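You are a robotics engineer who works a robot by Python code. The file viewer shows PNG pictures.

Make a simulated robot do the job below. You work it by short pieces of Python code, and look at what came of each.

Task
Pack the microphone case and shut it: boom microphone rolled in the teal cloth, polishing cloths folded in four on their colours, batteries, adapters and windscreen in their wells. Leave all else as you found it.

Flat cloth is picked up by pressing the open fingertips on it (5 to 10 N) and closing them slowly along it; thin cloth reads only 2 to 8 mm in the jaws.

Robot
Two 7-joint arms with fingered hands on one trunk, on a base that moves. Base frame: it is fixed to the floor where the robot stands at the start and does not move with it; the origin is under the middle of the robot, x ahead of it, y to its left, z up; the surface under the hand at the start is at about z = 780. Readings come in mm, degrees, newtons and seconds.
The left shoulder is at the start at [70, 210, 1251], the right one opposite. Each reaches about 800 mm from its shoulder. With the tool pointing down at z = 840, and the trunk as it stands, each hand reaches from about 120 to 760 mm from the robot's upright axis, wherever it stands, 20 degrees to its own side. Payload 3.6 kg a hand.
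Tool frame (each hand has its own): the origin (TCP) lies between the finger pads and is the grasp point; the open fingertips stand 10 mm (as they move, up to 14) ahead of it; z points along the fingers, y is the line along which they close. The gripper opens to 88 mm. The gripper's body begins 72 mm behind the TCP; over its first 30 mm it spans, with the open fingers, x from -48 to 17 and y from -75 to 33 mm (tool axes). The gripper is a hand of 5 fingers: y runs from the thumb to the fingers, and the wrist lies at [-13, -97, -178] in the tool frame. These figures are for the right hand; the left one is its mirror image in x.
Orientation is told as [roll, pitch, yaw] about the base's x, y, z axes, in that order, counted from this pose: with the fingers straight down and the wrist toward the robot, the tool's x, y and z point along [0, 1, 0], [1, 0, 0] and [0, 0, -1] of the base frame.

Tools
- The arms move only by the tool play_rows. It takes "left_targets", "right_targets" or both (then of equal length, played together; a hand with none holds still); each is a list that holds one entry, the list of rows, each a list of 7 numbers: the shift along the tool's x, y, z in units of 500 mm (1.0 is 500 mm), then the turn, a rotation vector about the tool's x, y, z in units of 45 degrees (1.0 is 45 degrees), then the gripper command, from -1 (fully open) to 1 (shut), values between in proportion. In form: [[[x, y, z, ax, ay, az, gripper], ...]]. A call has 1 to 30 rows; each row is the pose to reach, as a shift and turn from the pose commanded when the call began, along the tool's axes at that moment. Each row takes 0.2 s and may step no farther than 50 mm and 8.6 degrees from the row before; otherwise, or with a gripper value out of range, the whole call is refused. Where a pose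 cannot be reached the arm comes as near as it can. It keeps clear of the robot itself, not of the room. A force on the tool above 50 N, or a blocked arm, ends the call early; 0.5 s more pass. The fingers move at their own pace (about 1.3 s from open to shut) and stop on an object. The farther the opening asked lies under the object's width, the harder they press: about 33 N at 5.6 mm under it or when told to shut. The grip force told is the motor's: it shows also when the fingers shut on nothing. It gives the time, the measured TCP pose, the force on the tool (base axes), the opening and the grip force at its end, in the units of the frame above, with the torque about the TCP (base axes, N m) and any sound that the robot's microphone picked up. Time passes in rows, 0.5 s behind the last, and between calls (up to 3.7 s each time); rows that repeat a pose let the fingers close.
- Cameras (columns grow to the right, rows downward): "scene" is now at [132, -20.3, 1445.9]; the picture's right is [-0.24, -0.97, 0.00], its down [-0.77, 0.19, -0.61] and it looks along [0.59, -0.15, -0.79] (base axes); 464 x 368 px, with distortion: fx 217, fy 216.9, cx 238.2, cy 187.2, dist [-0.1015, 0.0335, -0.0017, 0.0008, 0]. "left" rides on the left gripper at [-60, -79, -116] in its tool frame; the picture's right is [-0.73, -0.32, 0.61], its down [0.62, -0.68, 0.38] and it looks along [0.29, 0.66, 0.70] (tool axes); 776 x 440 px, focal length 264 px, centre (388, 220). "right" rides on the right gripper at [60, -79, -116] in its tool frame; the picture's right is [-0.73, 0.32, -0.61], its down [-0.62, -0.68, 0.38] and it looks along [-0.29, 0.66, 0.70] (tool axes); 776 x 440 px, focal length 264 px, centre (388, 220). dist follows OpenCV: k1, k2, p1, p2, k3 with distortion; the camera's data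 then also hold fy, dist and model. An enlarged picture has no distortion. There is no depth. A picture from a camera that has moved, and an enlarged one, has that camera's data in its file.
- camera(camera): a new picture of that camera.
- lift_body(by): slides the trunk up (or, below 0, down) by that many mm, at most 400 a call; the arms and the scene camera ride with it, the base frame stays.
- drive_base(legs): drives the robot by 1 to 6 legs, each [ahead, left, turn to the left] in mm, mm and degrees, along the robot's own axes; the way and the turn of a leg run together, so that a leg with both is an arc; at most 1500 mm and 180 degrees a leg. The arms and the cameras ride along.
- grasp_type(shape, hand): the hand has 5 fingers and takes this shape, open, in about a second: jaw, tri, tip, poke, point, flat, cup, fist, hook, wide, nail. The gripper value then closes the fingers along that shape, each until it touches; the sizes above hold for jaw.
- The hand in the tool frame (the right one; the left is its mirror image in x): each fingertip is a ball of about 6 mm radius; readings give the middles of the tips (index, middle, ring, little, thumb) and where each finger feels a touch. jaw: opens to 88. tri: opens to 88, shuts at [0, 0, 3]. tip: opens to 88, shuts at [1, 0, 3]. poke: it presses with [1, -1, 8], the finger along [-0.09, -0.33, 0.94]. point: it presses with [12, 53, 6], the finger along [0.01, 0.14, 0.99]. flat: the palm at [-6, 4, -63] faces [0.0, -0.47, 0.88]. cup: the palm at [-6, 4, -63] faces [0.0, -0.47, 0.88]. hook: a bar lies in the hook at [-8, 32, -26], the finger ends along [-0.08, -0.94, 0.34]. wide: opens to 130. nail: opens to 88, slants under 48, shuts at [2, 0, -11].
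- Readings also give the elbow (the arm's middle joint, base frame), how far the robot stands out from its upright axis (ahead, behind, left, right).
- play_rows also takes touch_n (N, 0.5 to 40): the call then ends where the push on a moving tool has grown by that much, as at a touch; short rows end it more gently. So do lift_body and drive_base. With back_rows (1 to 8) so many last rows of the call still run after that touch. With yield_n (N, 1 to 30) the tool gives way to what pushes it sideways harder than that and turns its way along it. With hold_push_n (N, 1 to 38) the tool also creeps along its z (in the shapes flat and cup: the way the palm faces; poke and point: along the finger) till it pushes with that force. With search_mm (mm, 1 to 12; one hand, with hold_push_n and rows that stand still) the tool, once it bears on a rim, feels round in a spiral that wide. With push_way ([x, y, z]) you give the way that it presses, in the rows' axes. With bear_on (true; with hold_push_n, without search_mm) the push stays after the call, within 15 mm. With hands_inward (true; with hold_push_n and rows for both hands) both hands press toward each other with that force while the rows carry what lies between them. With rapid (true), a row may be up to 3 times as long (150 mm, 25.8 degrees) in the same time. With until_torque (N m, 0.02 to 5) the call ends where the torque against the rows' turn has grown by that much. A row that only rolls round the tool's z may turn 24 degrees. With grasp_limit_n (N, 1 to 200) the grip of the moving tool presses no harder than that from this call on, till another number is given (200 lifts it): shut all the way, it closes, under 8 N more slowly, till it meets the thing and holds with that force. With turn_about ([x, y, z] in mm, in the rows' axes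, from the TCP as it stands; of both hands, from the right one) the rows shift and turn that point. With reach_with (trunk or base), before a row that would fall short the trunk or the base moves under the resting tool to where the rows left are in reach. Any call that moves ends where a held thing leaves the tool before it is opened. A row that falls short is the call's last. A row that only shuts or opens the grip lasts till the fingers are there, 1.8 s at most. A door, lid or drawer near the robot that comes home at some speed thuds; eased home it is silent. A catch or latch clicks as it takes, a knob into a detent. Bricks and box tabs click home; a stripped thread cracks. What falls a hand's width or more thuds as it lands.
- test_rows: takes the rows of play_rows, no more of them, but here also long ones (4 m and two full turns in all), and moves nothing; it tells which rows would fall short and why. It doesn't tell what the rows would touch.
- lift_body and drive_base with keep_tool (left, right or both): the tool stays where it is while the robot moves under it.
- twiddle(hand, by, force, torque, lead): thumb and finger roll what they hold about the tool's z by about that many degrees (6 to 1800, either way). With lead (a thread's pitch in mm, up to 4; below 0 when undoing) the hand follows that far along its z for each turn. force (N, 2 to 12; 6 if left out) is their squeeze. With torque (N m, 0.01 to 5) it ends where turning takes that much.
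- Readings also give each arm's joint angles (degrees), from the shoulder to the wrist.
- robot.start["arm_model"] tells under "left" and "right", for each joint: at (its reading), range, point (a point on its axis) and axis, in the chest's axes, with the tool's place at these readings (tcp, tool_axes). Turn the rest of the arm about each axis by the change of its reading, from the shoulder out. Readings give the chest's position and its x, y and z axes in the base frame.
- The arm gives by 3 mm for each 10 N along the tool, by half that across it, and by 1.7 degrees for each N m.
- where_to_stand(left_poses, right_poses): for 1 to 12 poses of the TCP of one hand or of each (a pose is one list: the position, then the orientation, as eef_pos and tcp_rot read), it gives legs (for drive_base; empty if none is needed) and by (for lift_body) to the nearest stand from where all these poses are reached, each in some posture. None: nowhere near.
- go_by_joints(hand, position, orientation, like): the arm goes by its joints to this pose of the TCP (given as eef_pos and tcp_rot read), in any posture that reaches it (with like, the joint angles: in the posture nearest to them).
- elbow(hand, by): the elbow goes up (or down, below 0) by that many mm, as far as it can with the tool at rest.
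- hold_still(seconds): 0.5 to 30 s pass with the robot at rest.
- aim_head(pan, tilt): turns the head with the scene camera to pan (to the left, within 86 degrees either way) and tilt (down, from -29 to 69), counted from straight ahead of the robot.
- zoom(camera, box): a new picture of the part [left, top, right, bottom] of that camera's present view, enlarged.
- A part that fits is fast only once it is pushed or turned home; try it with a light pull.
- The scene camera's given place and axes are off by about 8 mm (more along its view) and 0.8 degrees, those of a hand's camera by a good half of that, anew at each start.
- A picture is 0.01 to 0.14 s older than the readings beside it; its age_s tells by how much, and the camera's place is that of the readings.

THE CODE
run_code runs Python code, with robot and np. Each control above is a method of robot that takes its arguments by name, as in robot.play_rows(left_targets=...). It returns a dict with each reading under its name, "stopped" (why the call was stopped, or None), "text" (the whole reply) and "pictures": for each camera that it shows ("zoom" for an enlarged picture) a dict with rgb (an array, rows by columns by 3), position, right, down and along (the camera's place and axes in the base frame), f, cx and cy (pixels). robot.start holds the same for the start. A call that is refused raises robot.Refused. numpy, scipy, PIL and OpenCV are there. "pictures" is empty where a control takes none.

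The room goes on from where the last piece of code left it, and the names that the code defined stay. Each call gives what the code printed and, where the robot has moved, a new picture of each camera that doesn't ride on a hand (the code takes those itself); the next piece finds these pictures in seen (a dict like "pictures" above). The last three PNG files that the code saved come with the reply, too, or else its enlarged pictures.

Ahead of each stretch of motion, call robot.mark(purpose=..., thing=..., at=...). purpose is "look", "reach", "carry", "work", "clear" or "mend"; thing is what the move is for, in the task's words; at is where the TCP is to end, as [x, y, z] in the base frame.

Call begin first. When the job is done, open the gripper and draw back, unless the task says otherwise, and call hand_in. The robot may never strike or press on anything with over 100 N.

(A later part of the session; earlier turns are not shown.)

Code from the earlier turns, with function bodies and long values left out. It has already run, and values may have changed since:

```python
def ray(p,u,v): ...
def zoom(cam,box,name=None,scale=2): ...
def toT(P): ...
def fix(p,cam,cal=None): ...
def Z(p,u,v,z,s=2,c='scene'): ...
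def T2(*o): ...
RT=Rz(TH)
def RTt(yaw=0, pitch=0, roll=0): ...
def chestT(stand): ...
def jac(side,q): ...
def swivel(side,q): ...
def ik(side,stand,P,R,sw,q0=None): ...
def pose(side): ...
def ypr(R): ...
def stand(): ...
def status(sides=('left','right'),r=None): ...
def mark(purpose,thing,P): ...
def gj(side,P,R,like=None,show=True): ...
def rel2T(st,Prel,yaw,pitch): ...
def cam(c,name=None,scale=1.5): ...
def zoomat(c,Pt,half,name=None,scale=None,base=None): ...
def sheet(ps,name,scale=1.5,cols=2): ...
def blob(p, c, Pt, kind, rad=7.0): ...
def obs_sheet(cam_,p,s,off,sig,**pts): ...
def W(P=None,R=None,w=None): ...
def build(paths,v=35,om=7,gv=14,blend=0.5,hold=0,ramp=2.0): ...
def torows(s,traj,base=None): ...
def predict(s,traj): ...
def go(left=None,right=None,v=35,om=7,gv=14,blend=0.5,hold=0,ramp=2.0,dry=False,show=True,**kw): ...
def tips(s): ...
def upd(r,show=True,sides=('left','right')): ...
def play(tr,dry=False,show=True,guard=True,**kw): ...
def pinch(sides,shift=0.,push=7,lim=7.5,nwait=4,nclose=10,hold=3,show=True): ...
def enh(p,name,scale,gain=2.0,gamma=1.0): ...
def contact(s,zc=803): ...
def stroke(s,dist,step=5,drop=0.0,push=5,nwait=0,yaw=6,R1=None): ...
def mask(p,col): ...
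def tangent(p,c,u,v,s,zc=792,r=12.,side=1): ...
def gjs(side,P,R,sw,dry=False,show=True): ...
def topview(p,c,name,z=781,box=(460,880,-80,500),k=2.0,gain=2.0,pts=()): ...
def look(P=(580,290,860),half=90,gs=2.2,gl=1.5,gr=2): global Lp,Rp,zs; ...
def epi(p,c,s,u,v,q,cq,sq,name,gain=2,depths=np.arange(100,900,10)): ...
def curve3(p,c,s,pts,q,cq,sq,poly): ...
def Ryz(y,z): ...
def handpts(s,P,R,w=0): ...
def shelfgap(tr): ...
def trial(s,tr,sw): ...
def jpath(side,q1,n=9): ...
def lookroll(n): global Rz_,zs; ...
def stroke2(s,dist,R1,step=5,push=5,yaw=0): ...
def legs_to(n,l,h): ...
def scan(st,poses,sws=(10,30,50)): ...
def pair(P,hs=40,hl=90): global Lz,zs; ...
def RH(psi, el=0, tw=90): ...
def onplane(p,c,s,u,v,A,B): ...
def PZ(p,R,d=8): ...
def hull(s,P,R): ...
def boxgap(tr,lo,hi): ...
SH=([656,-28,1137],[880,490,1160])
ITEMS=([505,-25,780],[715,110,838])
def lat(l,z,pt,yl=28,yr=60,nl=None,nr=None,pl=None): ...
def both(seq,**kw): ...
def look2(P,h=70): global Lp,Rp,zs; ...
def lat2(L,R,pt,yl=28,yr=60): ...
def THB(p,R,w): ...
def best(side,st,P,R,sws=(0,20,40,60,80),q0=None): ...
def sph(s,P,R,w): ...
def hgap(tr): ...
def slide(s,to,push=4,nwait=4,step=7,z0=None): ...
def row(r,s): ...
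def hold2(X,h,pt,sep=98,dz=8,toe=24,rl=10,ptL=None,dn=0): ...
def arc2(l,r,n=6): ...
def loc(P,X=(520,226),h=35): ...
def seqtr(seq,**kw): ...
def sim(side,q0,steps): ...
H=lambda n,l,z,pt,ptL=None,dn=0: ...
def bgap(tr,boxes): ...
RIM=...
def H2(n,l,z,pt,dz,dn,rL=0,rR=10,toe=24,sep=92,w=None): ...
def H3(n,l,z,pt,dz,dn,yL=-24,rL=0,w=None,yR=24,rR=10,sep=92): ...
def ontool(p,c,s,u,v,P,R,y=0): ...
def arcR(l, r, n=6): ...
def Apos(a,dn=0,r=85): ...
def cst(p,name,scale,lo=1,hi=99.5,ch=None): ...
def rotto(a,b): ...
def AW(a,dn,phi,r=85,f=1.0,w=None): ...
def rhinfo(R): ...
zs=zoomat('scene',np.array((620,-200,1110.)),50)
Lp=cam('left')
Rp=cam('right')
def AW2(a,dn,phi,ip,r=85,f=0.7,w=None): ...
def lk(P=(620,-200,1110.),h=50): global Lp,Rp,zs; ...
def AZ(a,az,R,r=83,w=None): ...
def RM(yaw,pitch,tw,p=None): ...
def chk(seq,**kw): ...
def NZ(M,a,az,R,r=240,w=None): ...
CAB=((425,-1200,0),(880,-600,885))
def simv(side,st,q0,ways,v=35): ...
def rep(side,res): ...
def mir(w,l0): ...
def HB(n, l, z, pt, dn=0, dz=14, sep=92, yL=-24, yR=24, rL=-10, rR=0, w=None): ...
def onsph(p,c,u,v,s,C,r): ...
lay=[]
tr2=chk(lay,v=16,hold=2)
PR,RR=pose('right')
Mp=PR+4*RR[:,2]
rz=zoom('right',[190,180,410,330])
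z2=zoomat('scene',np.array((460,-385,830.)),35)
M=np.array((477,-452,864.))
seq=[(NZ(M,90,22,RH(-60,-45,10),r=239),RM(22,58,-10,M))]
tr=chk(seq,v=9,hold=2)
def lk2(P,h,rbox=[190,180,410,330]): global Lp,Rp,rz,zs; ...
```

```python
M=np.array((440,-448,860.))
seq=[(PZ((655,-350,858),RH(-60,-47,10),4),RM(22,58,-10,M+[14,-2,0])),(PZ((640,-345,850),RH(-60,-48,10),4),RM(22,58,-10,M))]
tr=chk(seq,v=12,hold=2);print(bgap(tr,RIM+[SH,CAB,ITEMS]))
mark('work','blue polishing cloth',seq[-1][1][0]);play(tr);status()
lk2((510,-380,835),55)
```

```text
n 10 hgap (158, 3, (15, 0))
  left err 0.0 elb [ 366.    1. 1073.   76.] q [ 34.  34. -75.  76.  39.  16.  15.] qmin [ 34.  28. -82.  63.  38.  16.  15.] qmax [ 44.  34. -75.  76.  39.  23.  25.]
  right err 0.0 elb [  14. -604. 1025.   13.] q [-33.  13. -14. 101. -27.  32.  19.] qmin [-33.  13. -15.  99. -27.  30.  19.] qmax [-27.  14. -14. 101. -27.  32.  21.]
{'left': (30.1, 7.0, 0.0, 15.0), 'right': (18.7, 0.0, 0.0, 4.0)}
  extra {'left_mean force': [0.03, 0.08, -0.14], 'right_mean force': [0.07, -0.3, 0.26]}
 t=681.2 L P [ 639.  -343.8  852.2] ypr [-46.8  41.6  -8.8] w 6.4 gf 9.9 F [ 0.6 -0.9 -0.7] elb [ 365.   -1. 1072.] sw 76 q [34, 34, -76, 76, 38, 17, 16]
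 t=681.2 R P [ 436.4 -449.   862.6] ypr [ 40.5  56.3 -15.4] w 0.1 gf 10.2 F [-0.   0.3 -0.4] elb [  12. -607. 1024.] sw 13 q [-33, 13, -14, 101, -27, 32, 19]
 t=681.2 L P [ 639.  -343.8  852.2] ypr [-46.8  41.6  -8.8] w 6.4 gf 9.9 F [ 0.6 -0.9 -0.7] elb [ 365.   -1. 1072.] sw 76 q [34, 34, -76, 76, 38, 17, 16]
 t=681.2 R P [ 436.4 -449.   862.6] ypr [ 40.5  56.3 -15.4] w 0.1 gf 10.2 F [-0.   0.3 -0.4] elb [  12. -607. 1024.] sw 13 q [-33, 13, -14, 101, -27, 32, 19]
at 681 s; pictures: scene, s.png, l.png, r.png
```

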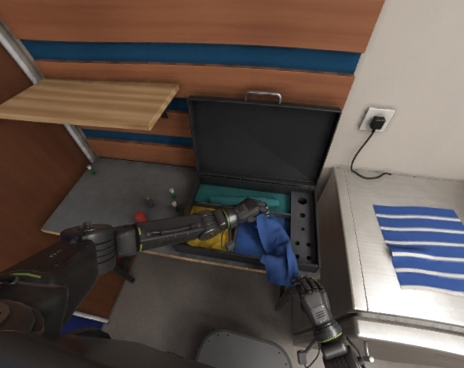

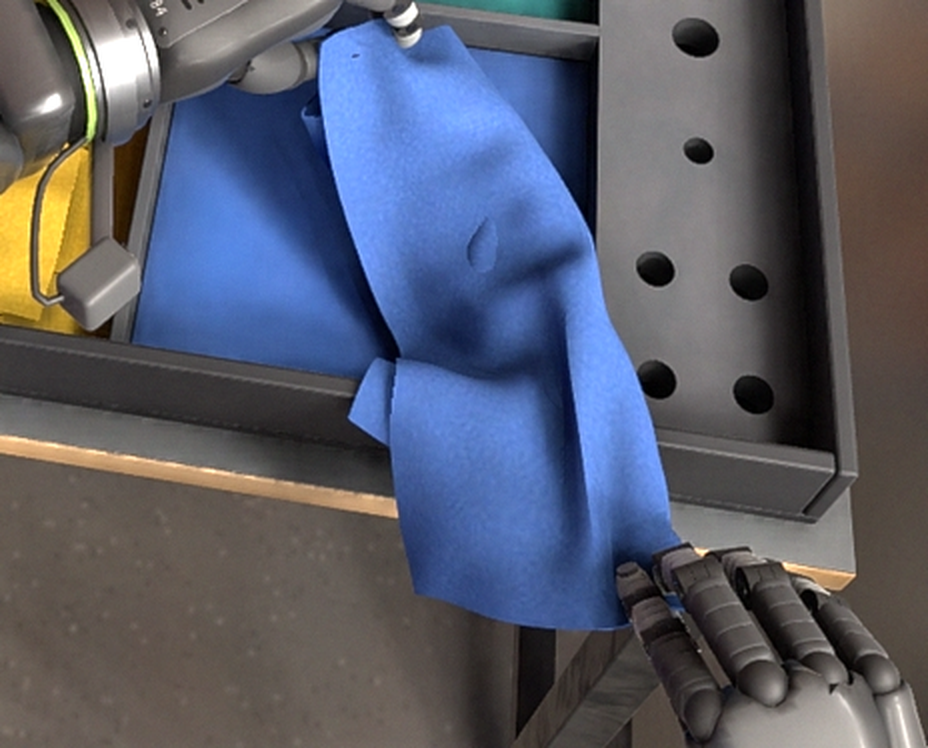

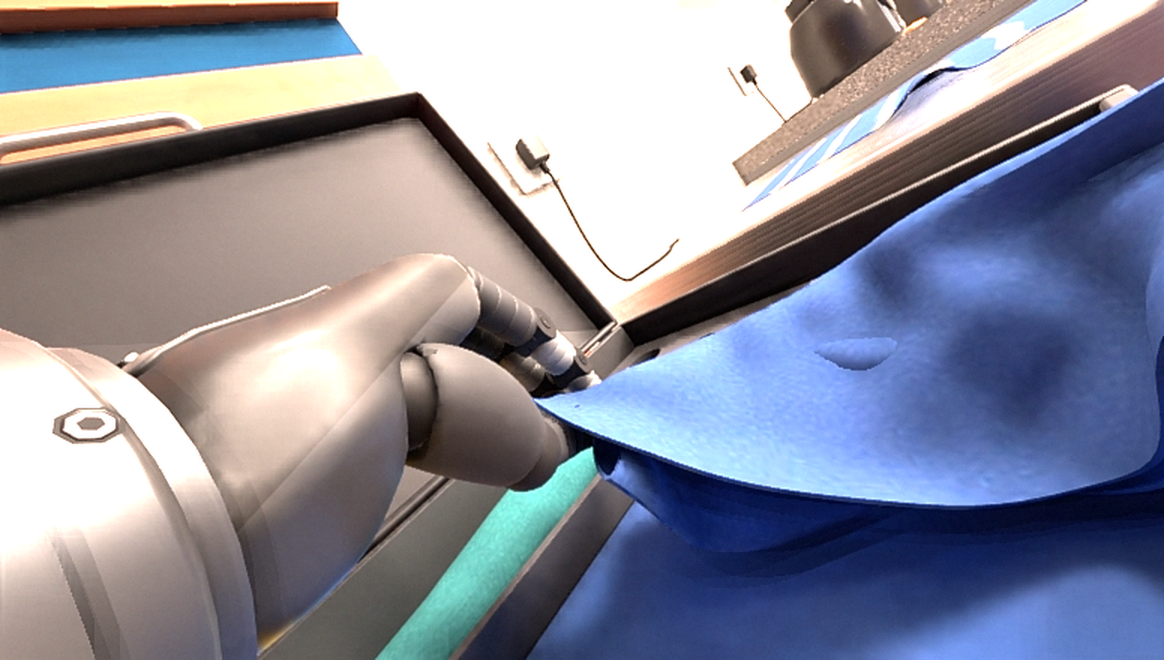

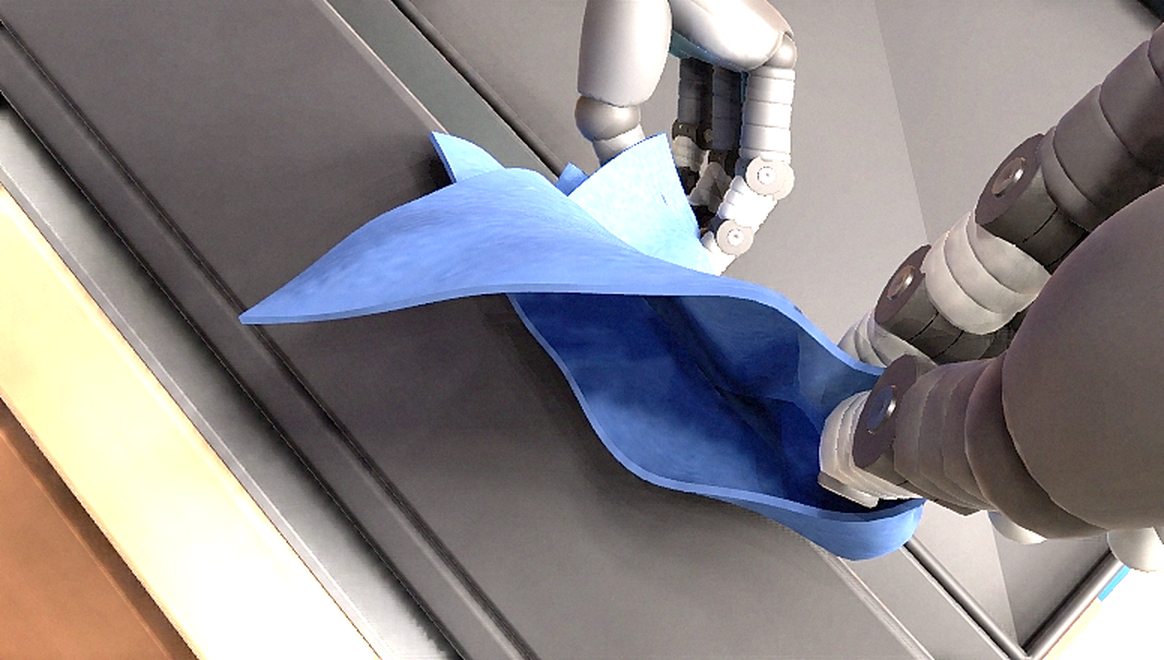

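```python
up=[]
for M_,yw,tw,pt,r,az,R in [((432,-425,915),20,-42,62,232,20,RH(-62,-43,14)),((412,-380,972),16,-72,68,240,15,RH(-64,-38,20)),((388,-338,972),12,-86,72,241,9,RH(-68,-35,20)),((382,-326,942),12,-88,72,241,8,RH(-68,-35,20))]:
    up.append((NZ(M_,89,az,R,r=r),RM(yw,pt,tw,np.array(M_,float))))
lay=[]
for M_,tw,pt,r,R in [((383,-340,930),-80,72,241,RH(-68,-36,20)),((385,-363,918),-68,70,241,RH(-68,-38,18)),((388,-392,902),-50,66,241,RH(-67,-40,16)),((390,-413,883),-34,62,240,RH(-66,-43,13)),((392,-424,866),-22,58,240,RH(-65,-45,10))]:
    lay.append((NZ(M_,90,8,R,r=r),RM(13,pt,tw,np.array(M_,float))))
tr=chk(up,v=25,hold=2);print(bgap(tr,RIM+[SH,CAB,ITEMS]))
tr2=chk(up+lay,v=25,hold=2);print(bgap(tr2,RIM+[SH,CAB,ITEMS]))
```

```text
n 16 hgap (127, 13, (15, 2))
  left err 0.0 elb [ 347.   67. 1115.   87.] q [ 35.  49. -76.  90.  41.  28.  27.] qmin [ 32.  35. -76.  76.  39.  13.  16.] qmax [ 36.  50. -66.  96.  46.  28.  27.]
  right err 0.0 elb [ 163. -738. 1045.   27.] q [  3.  42. -79. 129. -54. -28. -10.] qmin [-33.  14. -79. 102. -58. -29. -10.] qmax [  5.  50. -14. 135. -27.  31.  18.]
{'left': (32.3, 0.0, 0.0, 15.0), 'right': (46.0, 0.0, 0.0, 2.0)}
n 26 hgap (128, 12, (15, 2))
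  left err 0.0 elb [ 380.  -18. 1074.   75.] q [ 37.  31. -79.  76.  36.  18.  18.] qmin [ 32.  31. -79.  76.  36.  13.  16.] qmax [ 37.  50. -66.  96.  46.  27.  27.]
  right err 0.0 elb [ 120. -744. 1053.   35.] q [  -8.   44.  -72.  107. -113.  -52.  111.] qmin [ -33.   14.  -79.  102. -118.  -52.  -10.] qmax [  5.  50. -14. 135. -27.  31. 111.]
{'left': (32.2, 0.0, 0.0, 15.0), 'right': (45.9, 0.0, 0.0, 2.0)}
at 681 s; pictures: none, as the robot has not moved
```

```python
mark('mend','blue polishing cloth',up[-1][1][0]);play(tr);status()
lk2((470,-320,880),75,[130,170,410,370])
```

```text
extra {'left_mean force': [0.43, 0.0, -0.26], 'right_mean force': [-0.41, -0.14, -0.2]}
 t=684.8 L P [ 619.9 -287.3  940. ] ypr [-36.1  50.1 -25.7] w 6.4 gf 9.8 F [-0.3  0.1  0.6] elb [ 353.   66. 1116.] sw 89 q [37, 50, -78, 90, 43, 29, 26]
 t=684.8 R P [ 378.3 -326.7  944.4] ypr [101.1   2.1 -72.3] w 0.1 gf 10.2 F [ 0.1 -0.4  0.1] elb [ 151. -736. 1045.] sw 24 q [0, 41, -77, 129, -55, -27, -10]
 t=684.8 L P [ 619.9 -287.3  940. ] ypr [-36.1  50.1 -25.7] w 6.4 gf 9.8 F [-0.3  0.1  0.6] elb [ 353.   66. 1116.] sw 89 q [37, 50, -78, 90, 43, 29, 26]
 t=684.8 R P [ 378.3 -326.7  944.4] ypr [101.1   2.1 -72.3] w 0.1 gf 10.2 F [ 0.1 -0.4  0.1] elb [ 151. -736. 1045.] sw 24 q [0, 41, -77, 129, -55, -27, -10]
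at 685 s; pictures: scene, s.png, l.png, r.png
```

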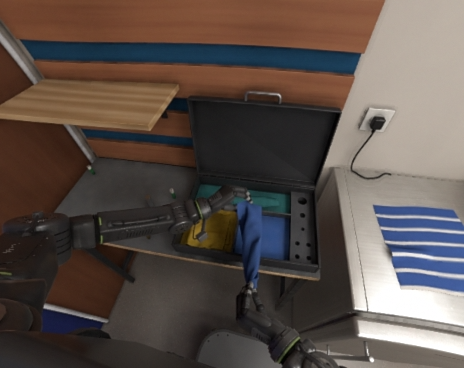

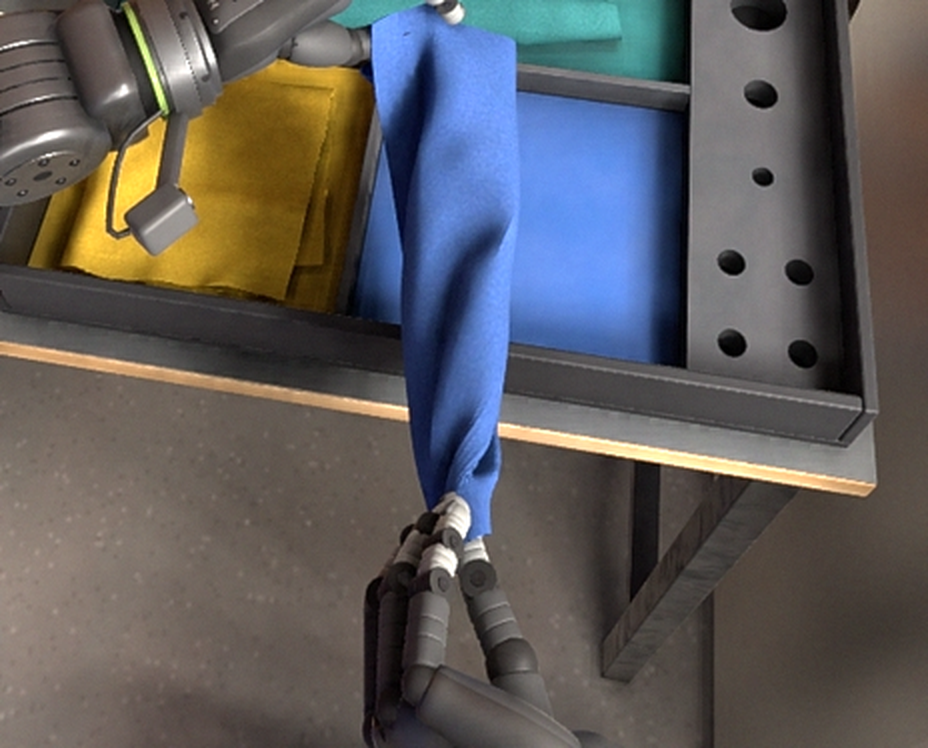

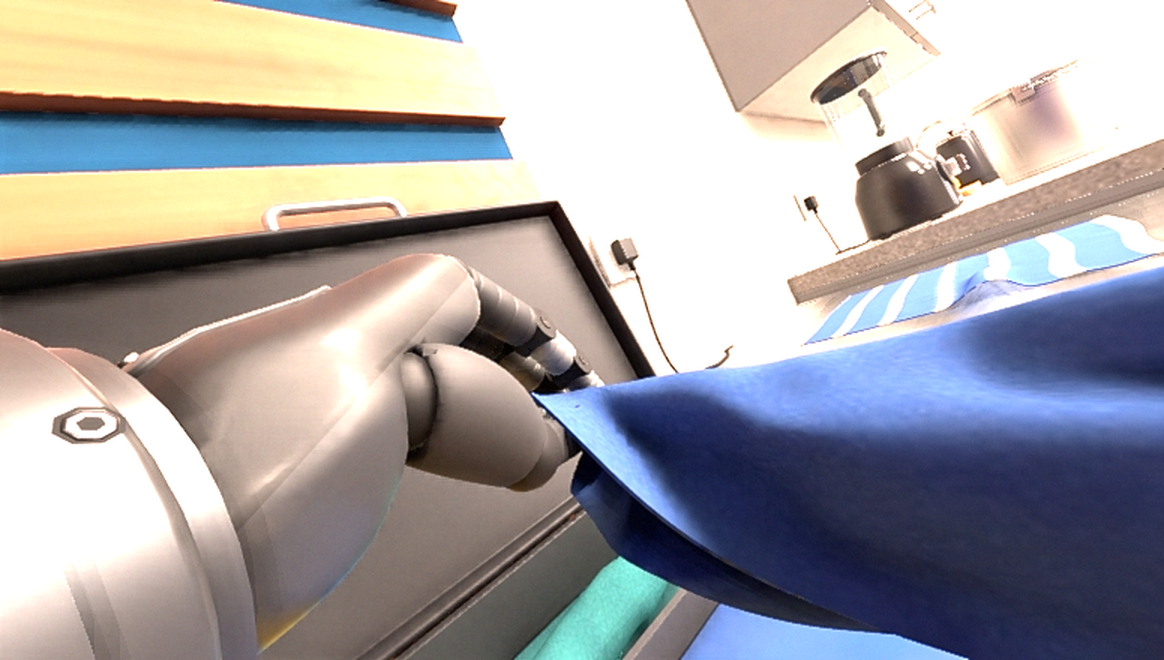

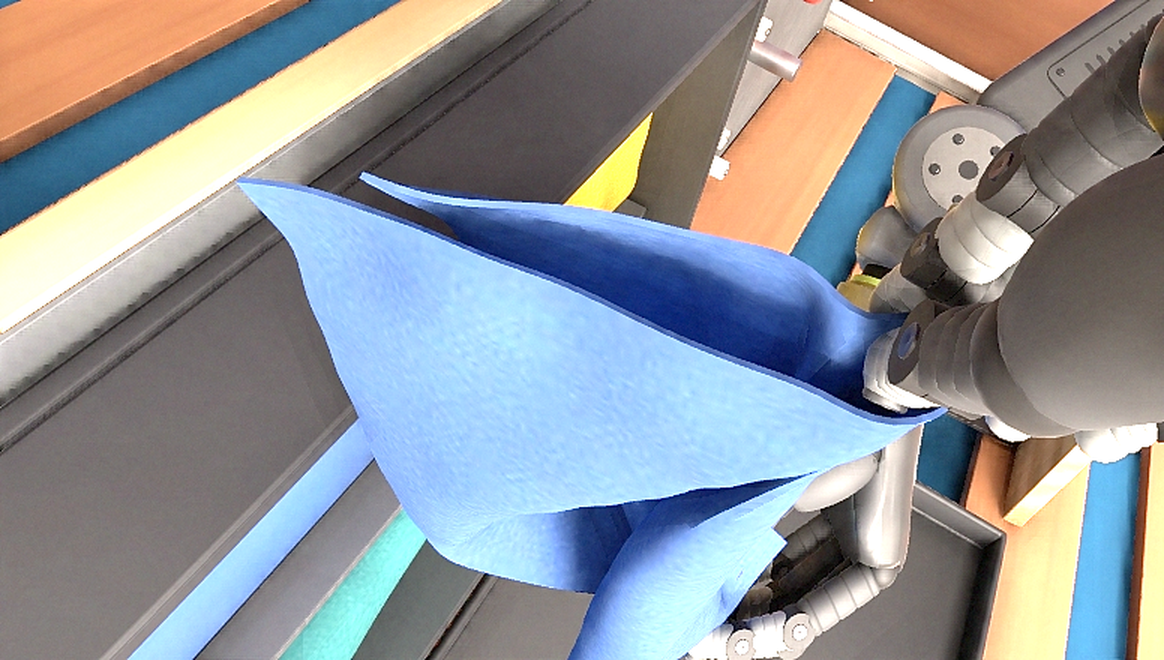

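```python
lay=[]
for M_,tw,pt,r,R in [((382,-334,926),-86,72,241,RH(-68,-36,20)),((383,-356,913),-80,71,241,RH(-68,-38,18)),((384,-382,900),-72,69,241,RH(-67,-40,16)),((385,-404,886),-64,66,241,RH(-66,-43,13))]:
    lay.append((NZ(M_,89,8,R,r=r),RM(13,pt,tw,np.array(M_,float))))
tr2=chk(lay,v=15,hold=2);print(bgap(tr2,RIM+[SH,CAB,ITEMS]))
mark('work','blue polishing cloth',lay[-1][1][0]);play(tr2);status()
lk2((470,-360,840),70,[130,170,410,370])
```

```text
n 11 hgap (128, 1, (15, 2))
  left err 0.0 elb [ 372.    3. 1079.   77.] q [ 36.  35. -78.  81.  41.  19.  17.] qmin [ 36.  35. -79.  81.  41.  19.  17.] qmax [ 36.  49. -78.  89.  43.  29.  26.]
  right err 0.0 elb [ 130. -770. 1073.   58.] q [  -5.   50.  -70.  116. -117.  -28.   78.] qmin [ -16.   41.  -76.  116. -117.  -28.   -8.] qmax [ -0.  50. -57. 128. -56. -10.  78.]
{'left': (47.8, 8.0, 0.0, 14.0), 'right': (105.4, 8.0, 0.0, 4.0)}
  extra {'left_mean force': [-0.57, -0.24, -0.46], 'right_mean force': [-0.09, -0.08, -0.26]}
 t=687.4 L P [ 620.4 -368.9  885.1] ypr [-47.3  45.5 -13.8] w 6.4 gf 10.2 F [0.  0.5 0.3] elb [ 371.    5. 1078.] sw 77 q [36, 35, -78, 81, 40, 19, 18]
 t=687.4 R P [ 382.  -405.9  887.7] ypr [ 91.8  23.6 -63.3] w 0.1 gf 9.9 F [ 0.2  0.8 -0.3] elb [ 135. -774. 1075.] sw 60 q [-3, 50, -73, 116, -115, -29, 77]
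 t=687.4 L P [ 620.4 -368.9  885.1] ypr [-47.3  45.5 -13.8] w 6.4 gf 10.2 F [0.  0.5 0.3] elb [ 371.    5. 1078.] sw 77 q [36, 35, -78, 81, 40, 19, 18]
 t=687.4 R P [ 382.  -405.9  887.7] ypr [ 91.8  23.6 -63.3] w 0.1 gf 9.9 F [ 0.2  0.8 -0.3] elb [ 135. -774. 1075.] sw 60 q [-3, 50, -73, 116, -115, -29, 77]
at 688 s; pictures: scene, s.png, l.png, r.png
```

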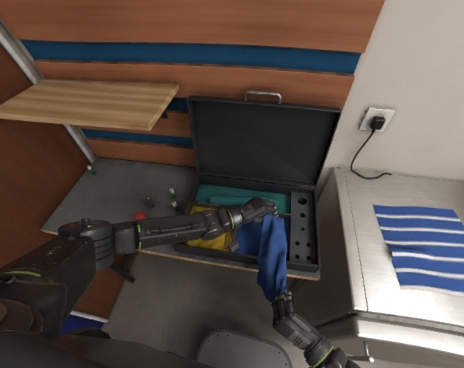

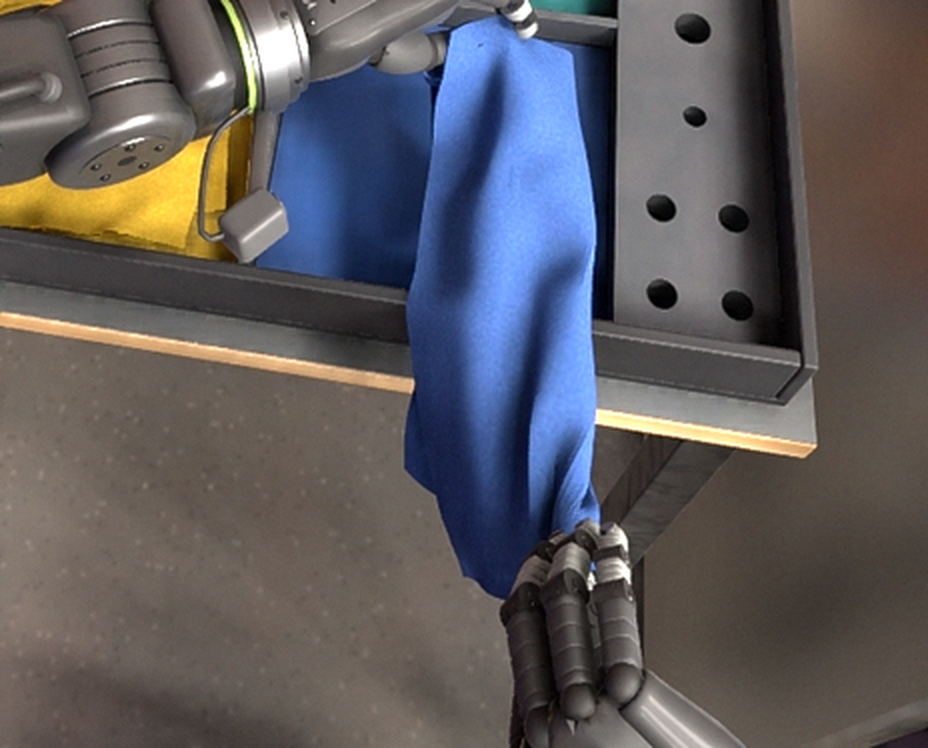

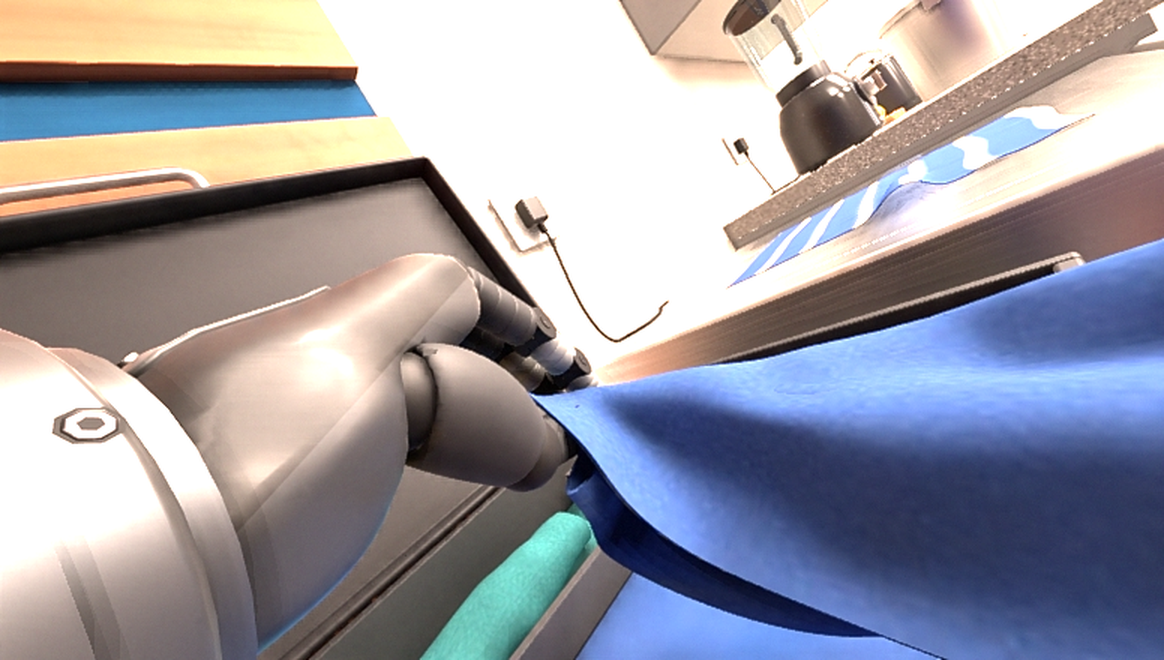

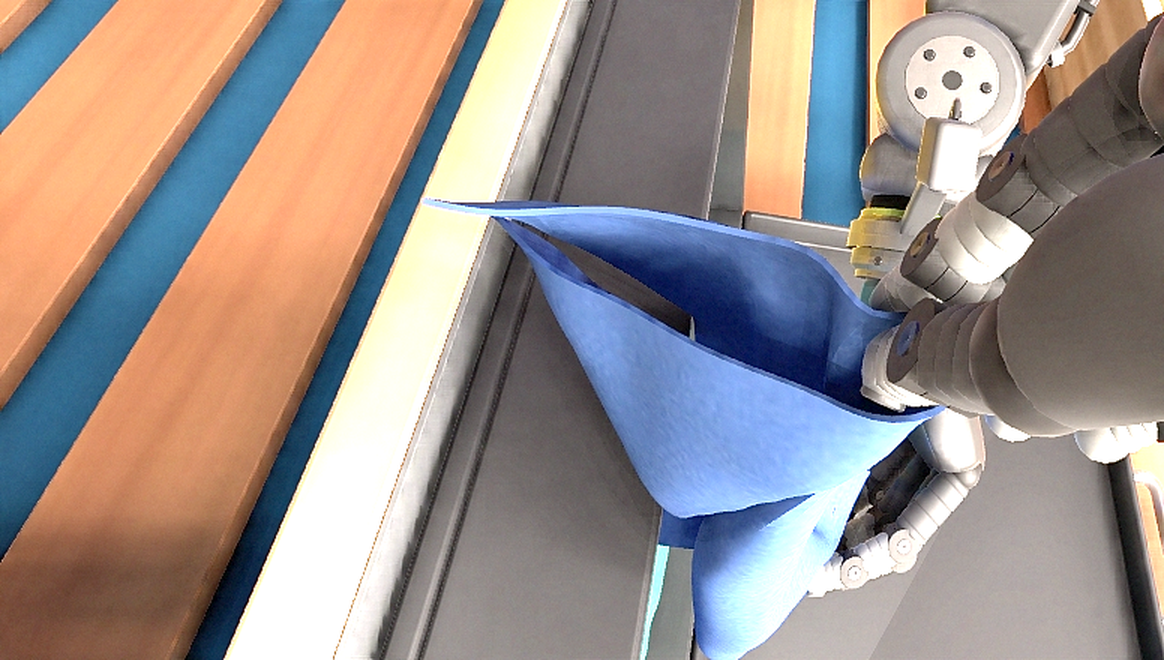

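```python
print('A',T2((zs,'scene',2,464,576),(rz,'right',1.5,424,203)))
print('D',T2((zs,'scene',2,404,467),(rz,'right',1.5,490,215)))
PR,RR=pose('right');Mp=PR+4*RR[:,2];print(Mp)
o,d=ray(fix(rz,'right'),660/1.5,510/1.5);o=toT(o);d=RT.T@d;print('D at rim',o+d*(490-o[0])/d[0])
o,d=ray(fix(rz,'right'),692/1.5,320/1.5);o=toT(o);d=RT.T@d;print('A at rim',o+d*(490-o[0])/d[0])
z2=zoomat('scene',np.array((430,-365,820.)),35);enh(z2,'s.png',2,2.0)
r2=zoom('right',[220,215,320,345]);enh(r2,'r.png',1.5,3.0,0.9)
```

```text
A (array([ 391.2, -376.1,  791.6]), [2.6, 2.6])
D (array([ 434.1, -345.5,  787.3]), [3.5, 3.5])
[ 385.5 -405.   886.1]
D at rim [ 490.  -399.   832.5]
A at rim [ 490.  -342.6  833.1]
at 688 s; pictures: s.png, r.png
```

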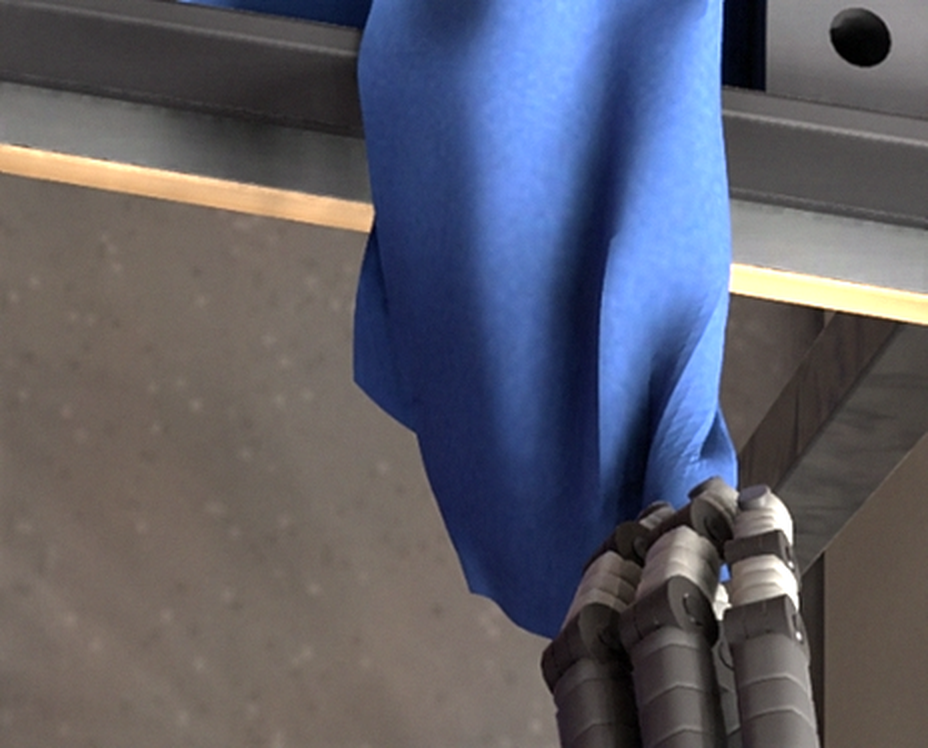

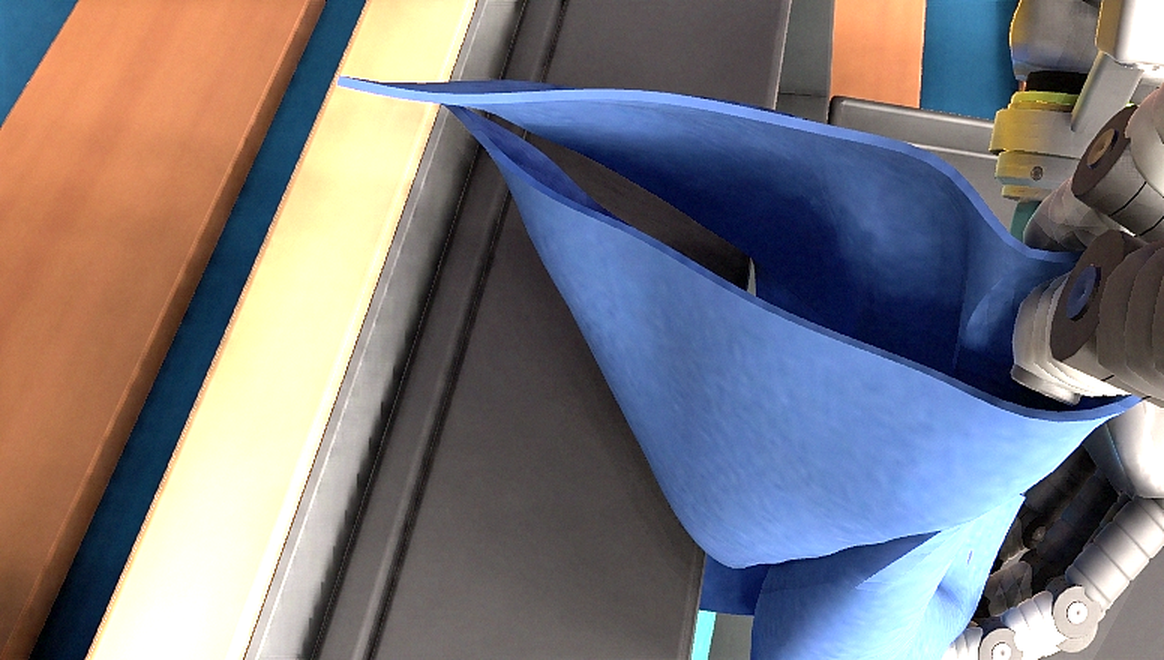

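```python
Rr=RH(-62,-54,8)
seq=[(PZ((620,-385,850),RH(-64,-50,10),4),RM(13,64,-54,np.array((389,-420,877.)))),(PZ((616,-396,818),Rr,4),RM(13,62,-45,np.array((392,-430,870.))))]
e=seq[-1];P1=e[0][0]
seq2=[((P1,Rr,22),e[1]),(W(P1+[-14,30,6],Rr,30),e[1]),(W(P1+[-30,62,42],RH(-55,-62,5),24),e[1])]
tr=chk(seq,v=14,hold=1);print(bgap(tr,RIM+[SH,CAB,ITEMS]))
tr2=chk(seq+seq2,v=14,hold=1);print(bgap(tr2,RIM+[SH,CAB,ITEMS]))
```

```text
n 8 hgap (116, 6, (15, 0))
  left err 0.0 elb [ 371.  -37. 1057.   69.] q [ 34.  27. -77.  73.  38.   9.  11.] qmin [ 34.  27. -78.  73.  38.   9.  11.] qmax [ 36.  35. -77.  80.  40.  19.  17.]
  right err 0.0 elb [ 142. -770. 1072.   70.] q [  -2.   50.  -76.  109. -117.  -43.   98.] qmin [  -3.   50.  -76.  109. -118.  -43.   78.] qmax [  -2.   51.  -73.  116. -115.  -30.   98.]
{'left': (10.4, 6.0, 0.0, 15.0), 'right': (92.6, 6.0, 0.0, 1.0)}
n 16 hgap (116, 5, (15, 0))
  left err 0.0 elb [ 307.   22. 1050.   58.] q [ 18.  37. -55.  98.  33. -15.   6.] qmin [ 18.  27. -78.  73.  33. -15.   6.] qmax [ 36.  37. -55.  98.  40.  19.  17.]
  right err 0.0 elb [ 142. -770. 1072.   70.] q [  -2.   50.  -76.  109. -117.  -43.   98.] qmin [  -3.   50.  -76.  109. -118.  -43.   78.] qmax [  -2.   51.  -73.  116. -115.  -30.   98.]
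{'left': (10.5, 6.0, 0.0, 15.0), 'right': (92.6, 7.0, 0.0, 1.0)}
at 688 s; pictures: none, as the robot has not moved
```

```python
Rr=RH(-64,-58,8)
seq=[(PZ((620,-385,850),RH(-65,-52,10),4),RM(13,64,-54,np.array((389,-420,877.)))),(PZ((616,-396,819),Rr,4),RM(13,62,-45,np.array((392,-430,870.))))]
e=seq[-1];P1=e[0][0]
seq2=[((P1,Rr,22),e[1]),(W(P1+[-12,28,8],Rr,30),e[1]),(W(P1+[-28,56,48],RH(-55,-66,5),24),e[1])]
tr2=chk(seq+seq2,v=15,hold=1);print(bgap(tr2,RIM+[SH,CAB,ITEMS]))
mark('carry','blue polishing cloth',P1);play(tr2);status()
lk2((500,-375,830),75,[130,170,410,370])
```

```text
n 15 hgap (120, 5, (15, 0))
  left err 0.0 elb [ 322.   20. 1056.   59.] q [ 22.  37. -57. 100.  29. -21.  13.] qmin [ 22.  28. -81.  74.  29. -21.  11.] qmax [ 38.  37. -57. 100.  40.  18.  17.]
  right err 0.0 elb [ 142. -770. 1072.   70.] q [  -2.   50.  -76.  109. -117.  -43.   98.] qmin [  -3.   50.  -76.  109. -118.  -43.   78.] qmax [  -2.   51.  -73.  116. -115.  -30.   98.]
{'left': (21.0, 6.0, 0.0, 15.0), 'right': (92.6, 6.0, 0.0, 1.0)}
 t=690.7 L P [ 588.8 -339.2  869.7] ypr [-49.7  23.9  -2. ] w 23.2 gf 0.0 F [ 0.4 -0.2  0.5] elb [ 323.   19. 1059.] sw 60 q [23, 37, -58, 100, 28, -21, 14]
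 t=690.7 R P [ 388.2 -429.3  871.9] ypr [ 77.7  38.6 -53.1] w 0.1 gf 10.1 F [-0.1 -0.8  0.4] elb [ 142. -768. 1072.] sw 70 q [-2, 50, -76, 109, -118, -43, 98]
 t=690.7 L P [ 588.8 -339.2  869.7] ypr [-49.7  23.9  -2. ] w 23.2 gf 0.0 F [ 0.4 -0.2  0.5] elb [ 323.   19. 1059.] sw 60 q [23, 37, -58, 100, 28, -21, 14]
 t=690.7 R P [ 388.2 -429.3  871.9] ypr [ 77.7  38.6 -53.1] w 0.1 gf 10.1 F [-0.1 -0.8  0.4] elb [ 142. -768. 1072.] sw 70 q [-2, 50, -76, 109, -118, -43, 98]
at 691 s; pictures: scene, s.png, l.png, r.png
```

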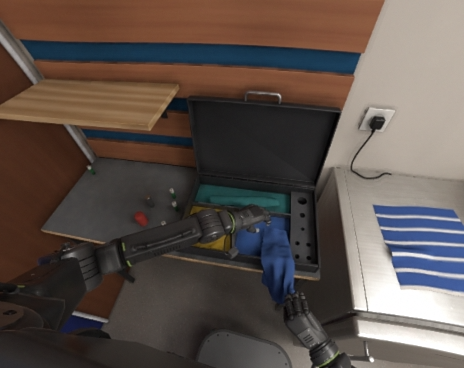

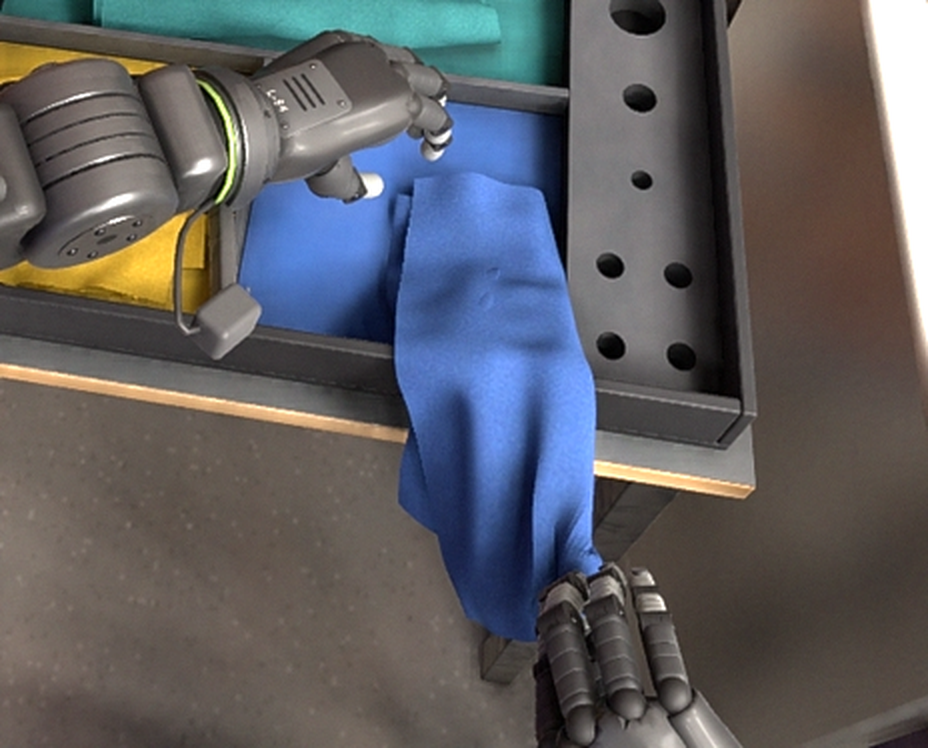

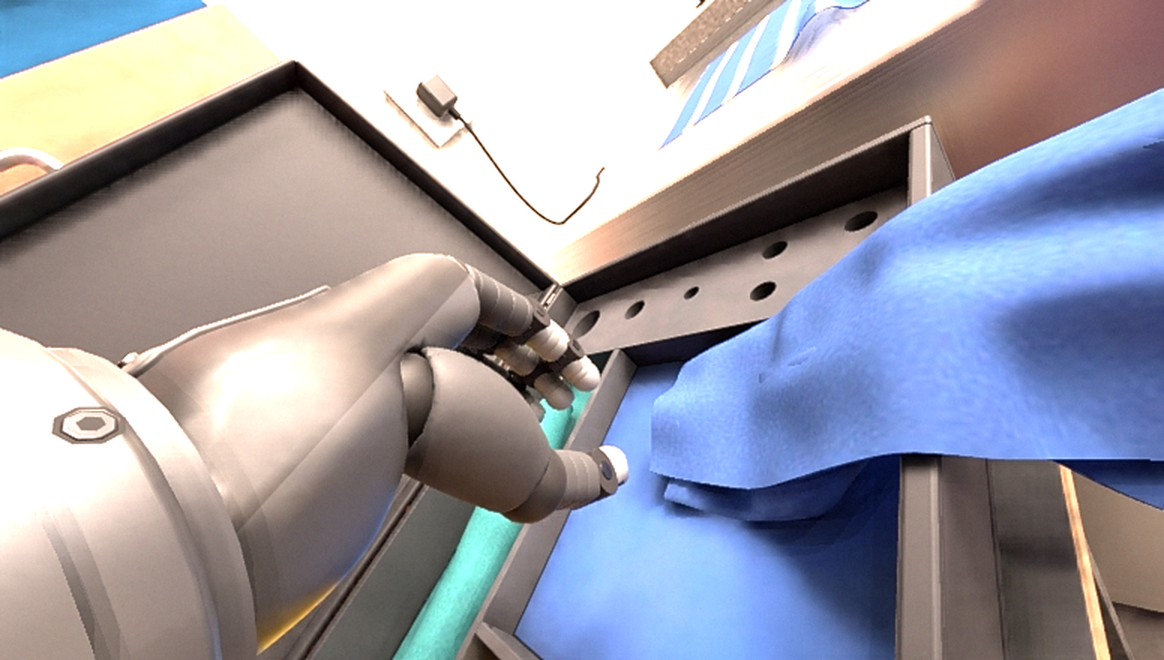

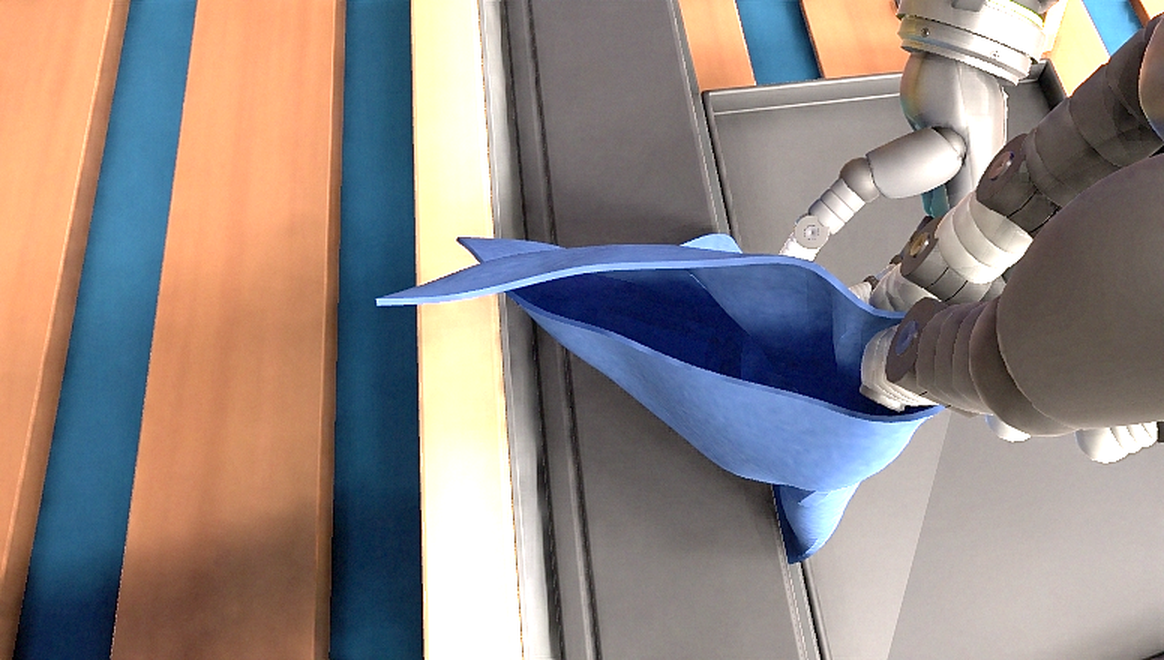

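```python
print('A',T2((zs,'scene',2,466,616),(rz,'right',1.5,377,302)))
print('D',T2((zs,'scene',2,399,504),(rz,'right',1.5,458,239)))
print('B',T2((zs,'scene',2,414,179),(Lp,'left',1.5,651,470)))
print('fold',T2((zs,'scene',2,398,196),(Lp,'left',1.5,667,490)))
print('rim',T2((zs,'scene',2,394,355),(Lp,'left',1.5,915,453)))
print(curve3(Lp,'left',1.5,[(700,480),(750,488),(800,477),(850,464),(900,453),(1000,458),(1060,461),(1150,460)],zs,'scene',2,[(414,179),(408,230),(400,280),(395,330),(394,360),(402,395),(414,440),(437,533),(466,616)]).round())
print([Z(zs,u,v,803).round() for u,v in [(470,173),(545,192),(560,260)]])
PR,RR=pose('right');Mp=PR+4*RR[:,2];print(Mp)
lz=zoom('left',[400,230,660,400]);enh(lz,'l.png',1.5,2.2,0.8)
```

```text
A (array([ 393.2, -395.5,  776.8]), [1.1, 1.1])
D (array([ 439.7, -358.5,  774.9]), [1.2, 1.2])
B (array([ 608.2, -346.1,  808.1]), [1.6, 1.6])
fold (array([ 596.7, -338.4,  806.4]), [1.2, 1.2])
rim (array([ 497.3, -346. ,  834.7]), [4.0, 4.0])
[[ 587. -347.  800.    0.]
 [ 562. -346.  803.    0.]
 [ 535. -345.  820.    0.]
 [ 516. -345.  832.    0.]
 [ 503. -344.  839.    0.]
 [ 487. -347.  836.    0.]
 [ 479. -350.  830.    0.]
 [ 467. -356.  823.    0.]]
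[array([ 619., -379.,  803.]), array([ 613., -422.,  803.]), array([ 573., -432.,  803.])]
[ 391.7 -428.5  870. ]
at 691 s; pictures: l.png
```

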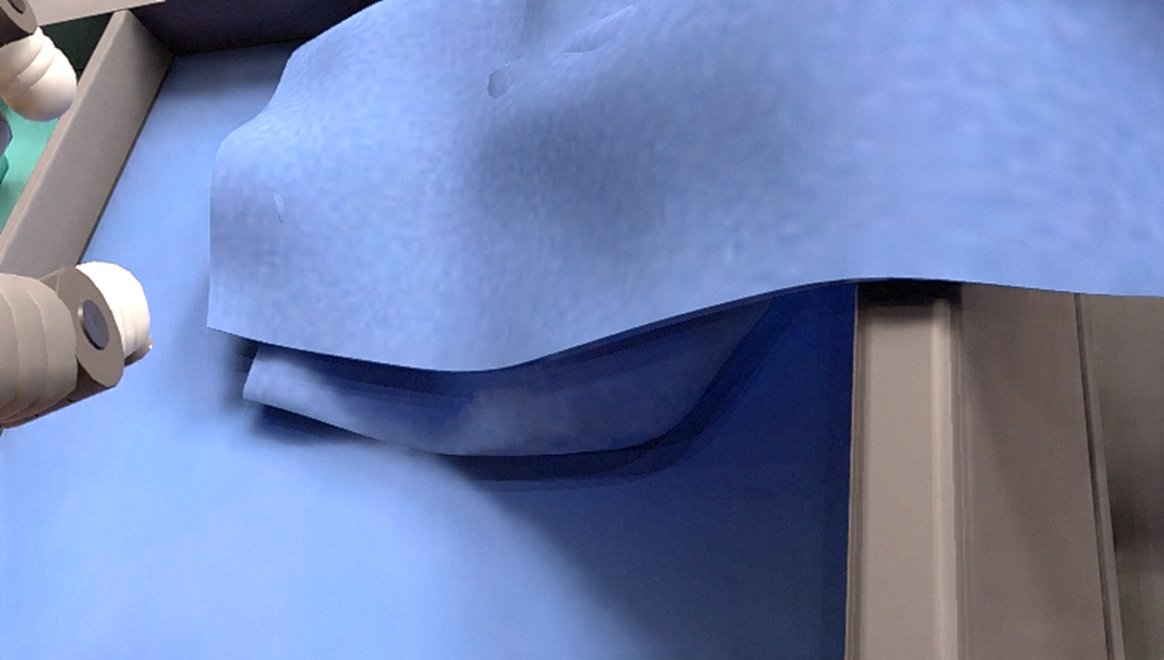

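```python
Rs=RTt(-50,10,0)
seq=[(W((576,-358,842),RTt(-50,16,0),6),RM(13,62,-52,np.array((408,-427,872.)))),(W((572,-366,816),Rs,0),RM(13,62,-60,np.array((420,-426,874.))))]
tr=chk(seq,v=18,hold=0);print(bgap(tr,RIM+[SH,CAB,ITEMS]))
mark('work','blue polishing cloth',(602,-366,805));play(tr)
slide('left',(600,-366),push=3,z0=809,step=7);status()
lk2((500,-375,830),75,[130,170,410,370])
```

```text
n 6 hgap (65, 5, (15, 6))
  left err 0.0 elb [ 337.  -27. 1039.   52.] q [ 25.  28. -61.  92.  25. -36.  14.] qmin [ 22.  28. -61.  92.  24. -36.  14.] qmax [ 25.  37. -58.  99.  28. -22.  15.]
  right err 0.0 elb [ 158. -778. 1080.   75.] q [   2.   52.  -73.  112. -113.  -29.   87.] qmin [  -1.   50.  -76.  109. -117.  -42.   87.] qmax [   2.   52.  -73.  112. -113.  -29.   98.]
{'left': (36.6, 5.0, 0.0, 11.0), 'right': (68.9, 5.0, 0.0, 4.0)}
 t=692.5 L P [ 572.2 -365.3  816. ] ypr [-49.9   9.8   0.1] w 0.2 gf 10.5 F [0.1 0.1 0. ] elb [ 336.  -28. 1037.] sw 52 q [24, 28, -61, 92, 24, -36, 14]
 t=692.5 R P [ 418.5 -428.5  874.4] ypr [ 87.7  26.5 -58.3] w 0.1 gf 9.8 F [ 0.8  0.7 -0.2] elb [ 155. -778. 1081.] sw 75 q [2, 52, -73, 112, -114, -29, 87]
 t=694.9 L P [ 599.7 -366.3  801.4] ypr [-49.9   9.8   0.1] w 0.2 gf 9.6 F [-0.4  0.5  2.3] elb [ 353.  -39. 1043.] sw 54 q [28, 25, -63, 84, 30, -31, 10]
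 t=694.9 L P [ 599.7 -366.3  801.4] ypr [-49.9   9.8   0.1] w 0.2 gf 9.6 F [-0.4  0.5  2.3] elb [ 353.  -39. 1043.] sw 54 q [28, 25, -63, 84, 30, -31, 10]
 t=694.9 R P [ 418.4 -428.5  874.2] ypr [ 87.6  26.5 -58.3] w 0.1 gf 10.1 F [ 0.3 -1.2 -0.4] elb [ 155. -778. 1081.] sw 75 q [2, 52, -73, 112, -114, -29, 87]
at 695 s; pictures: scene, s.png, l.png, r.png
```

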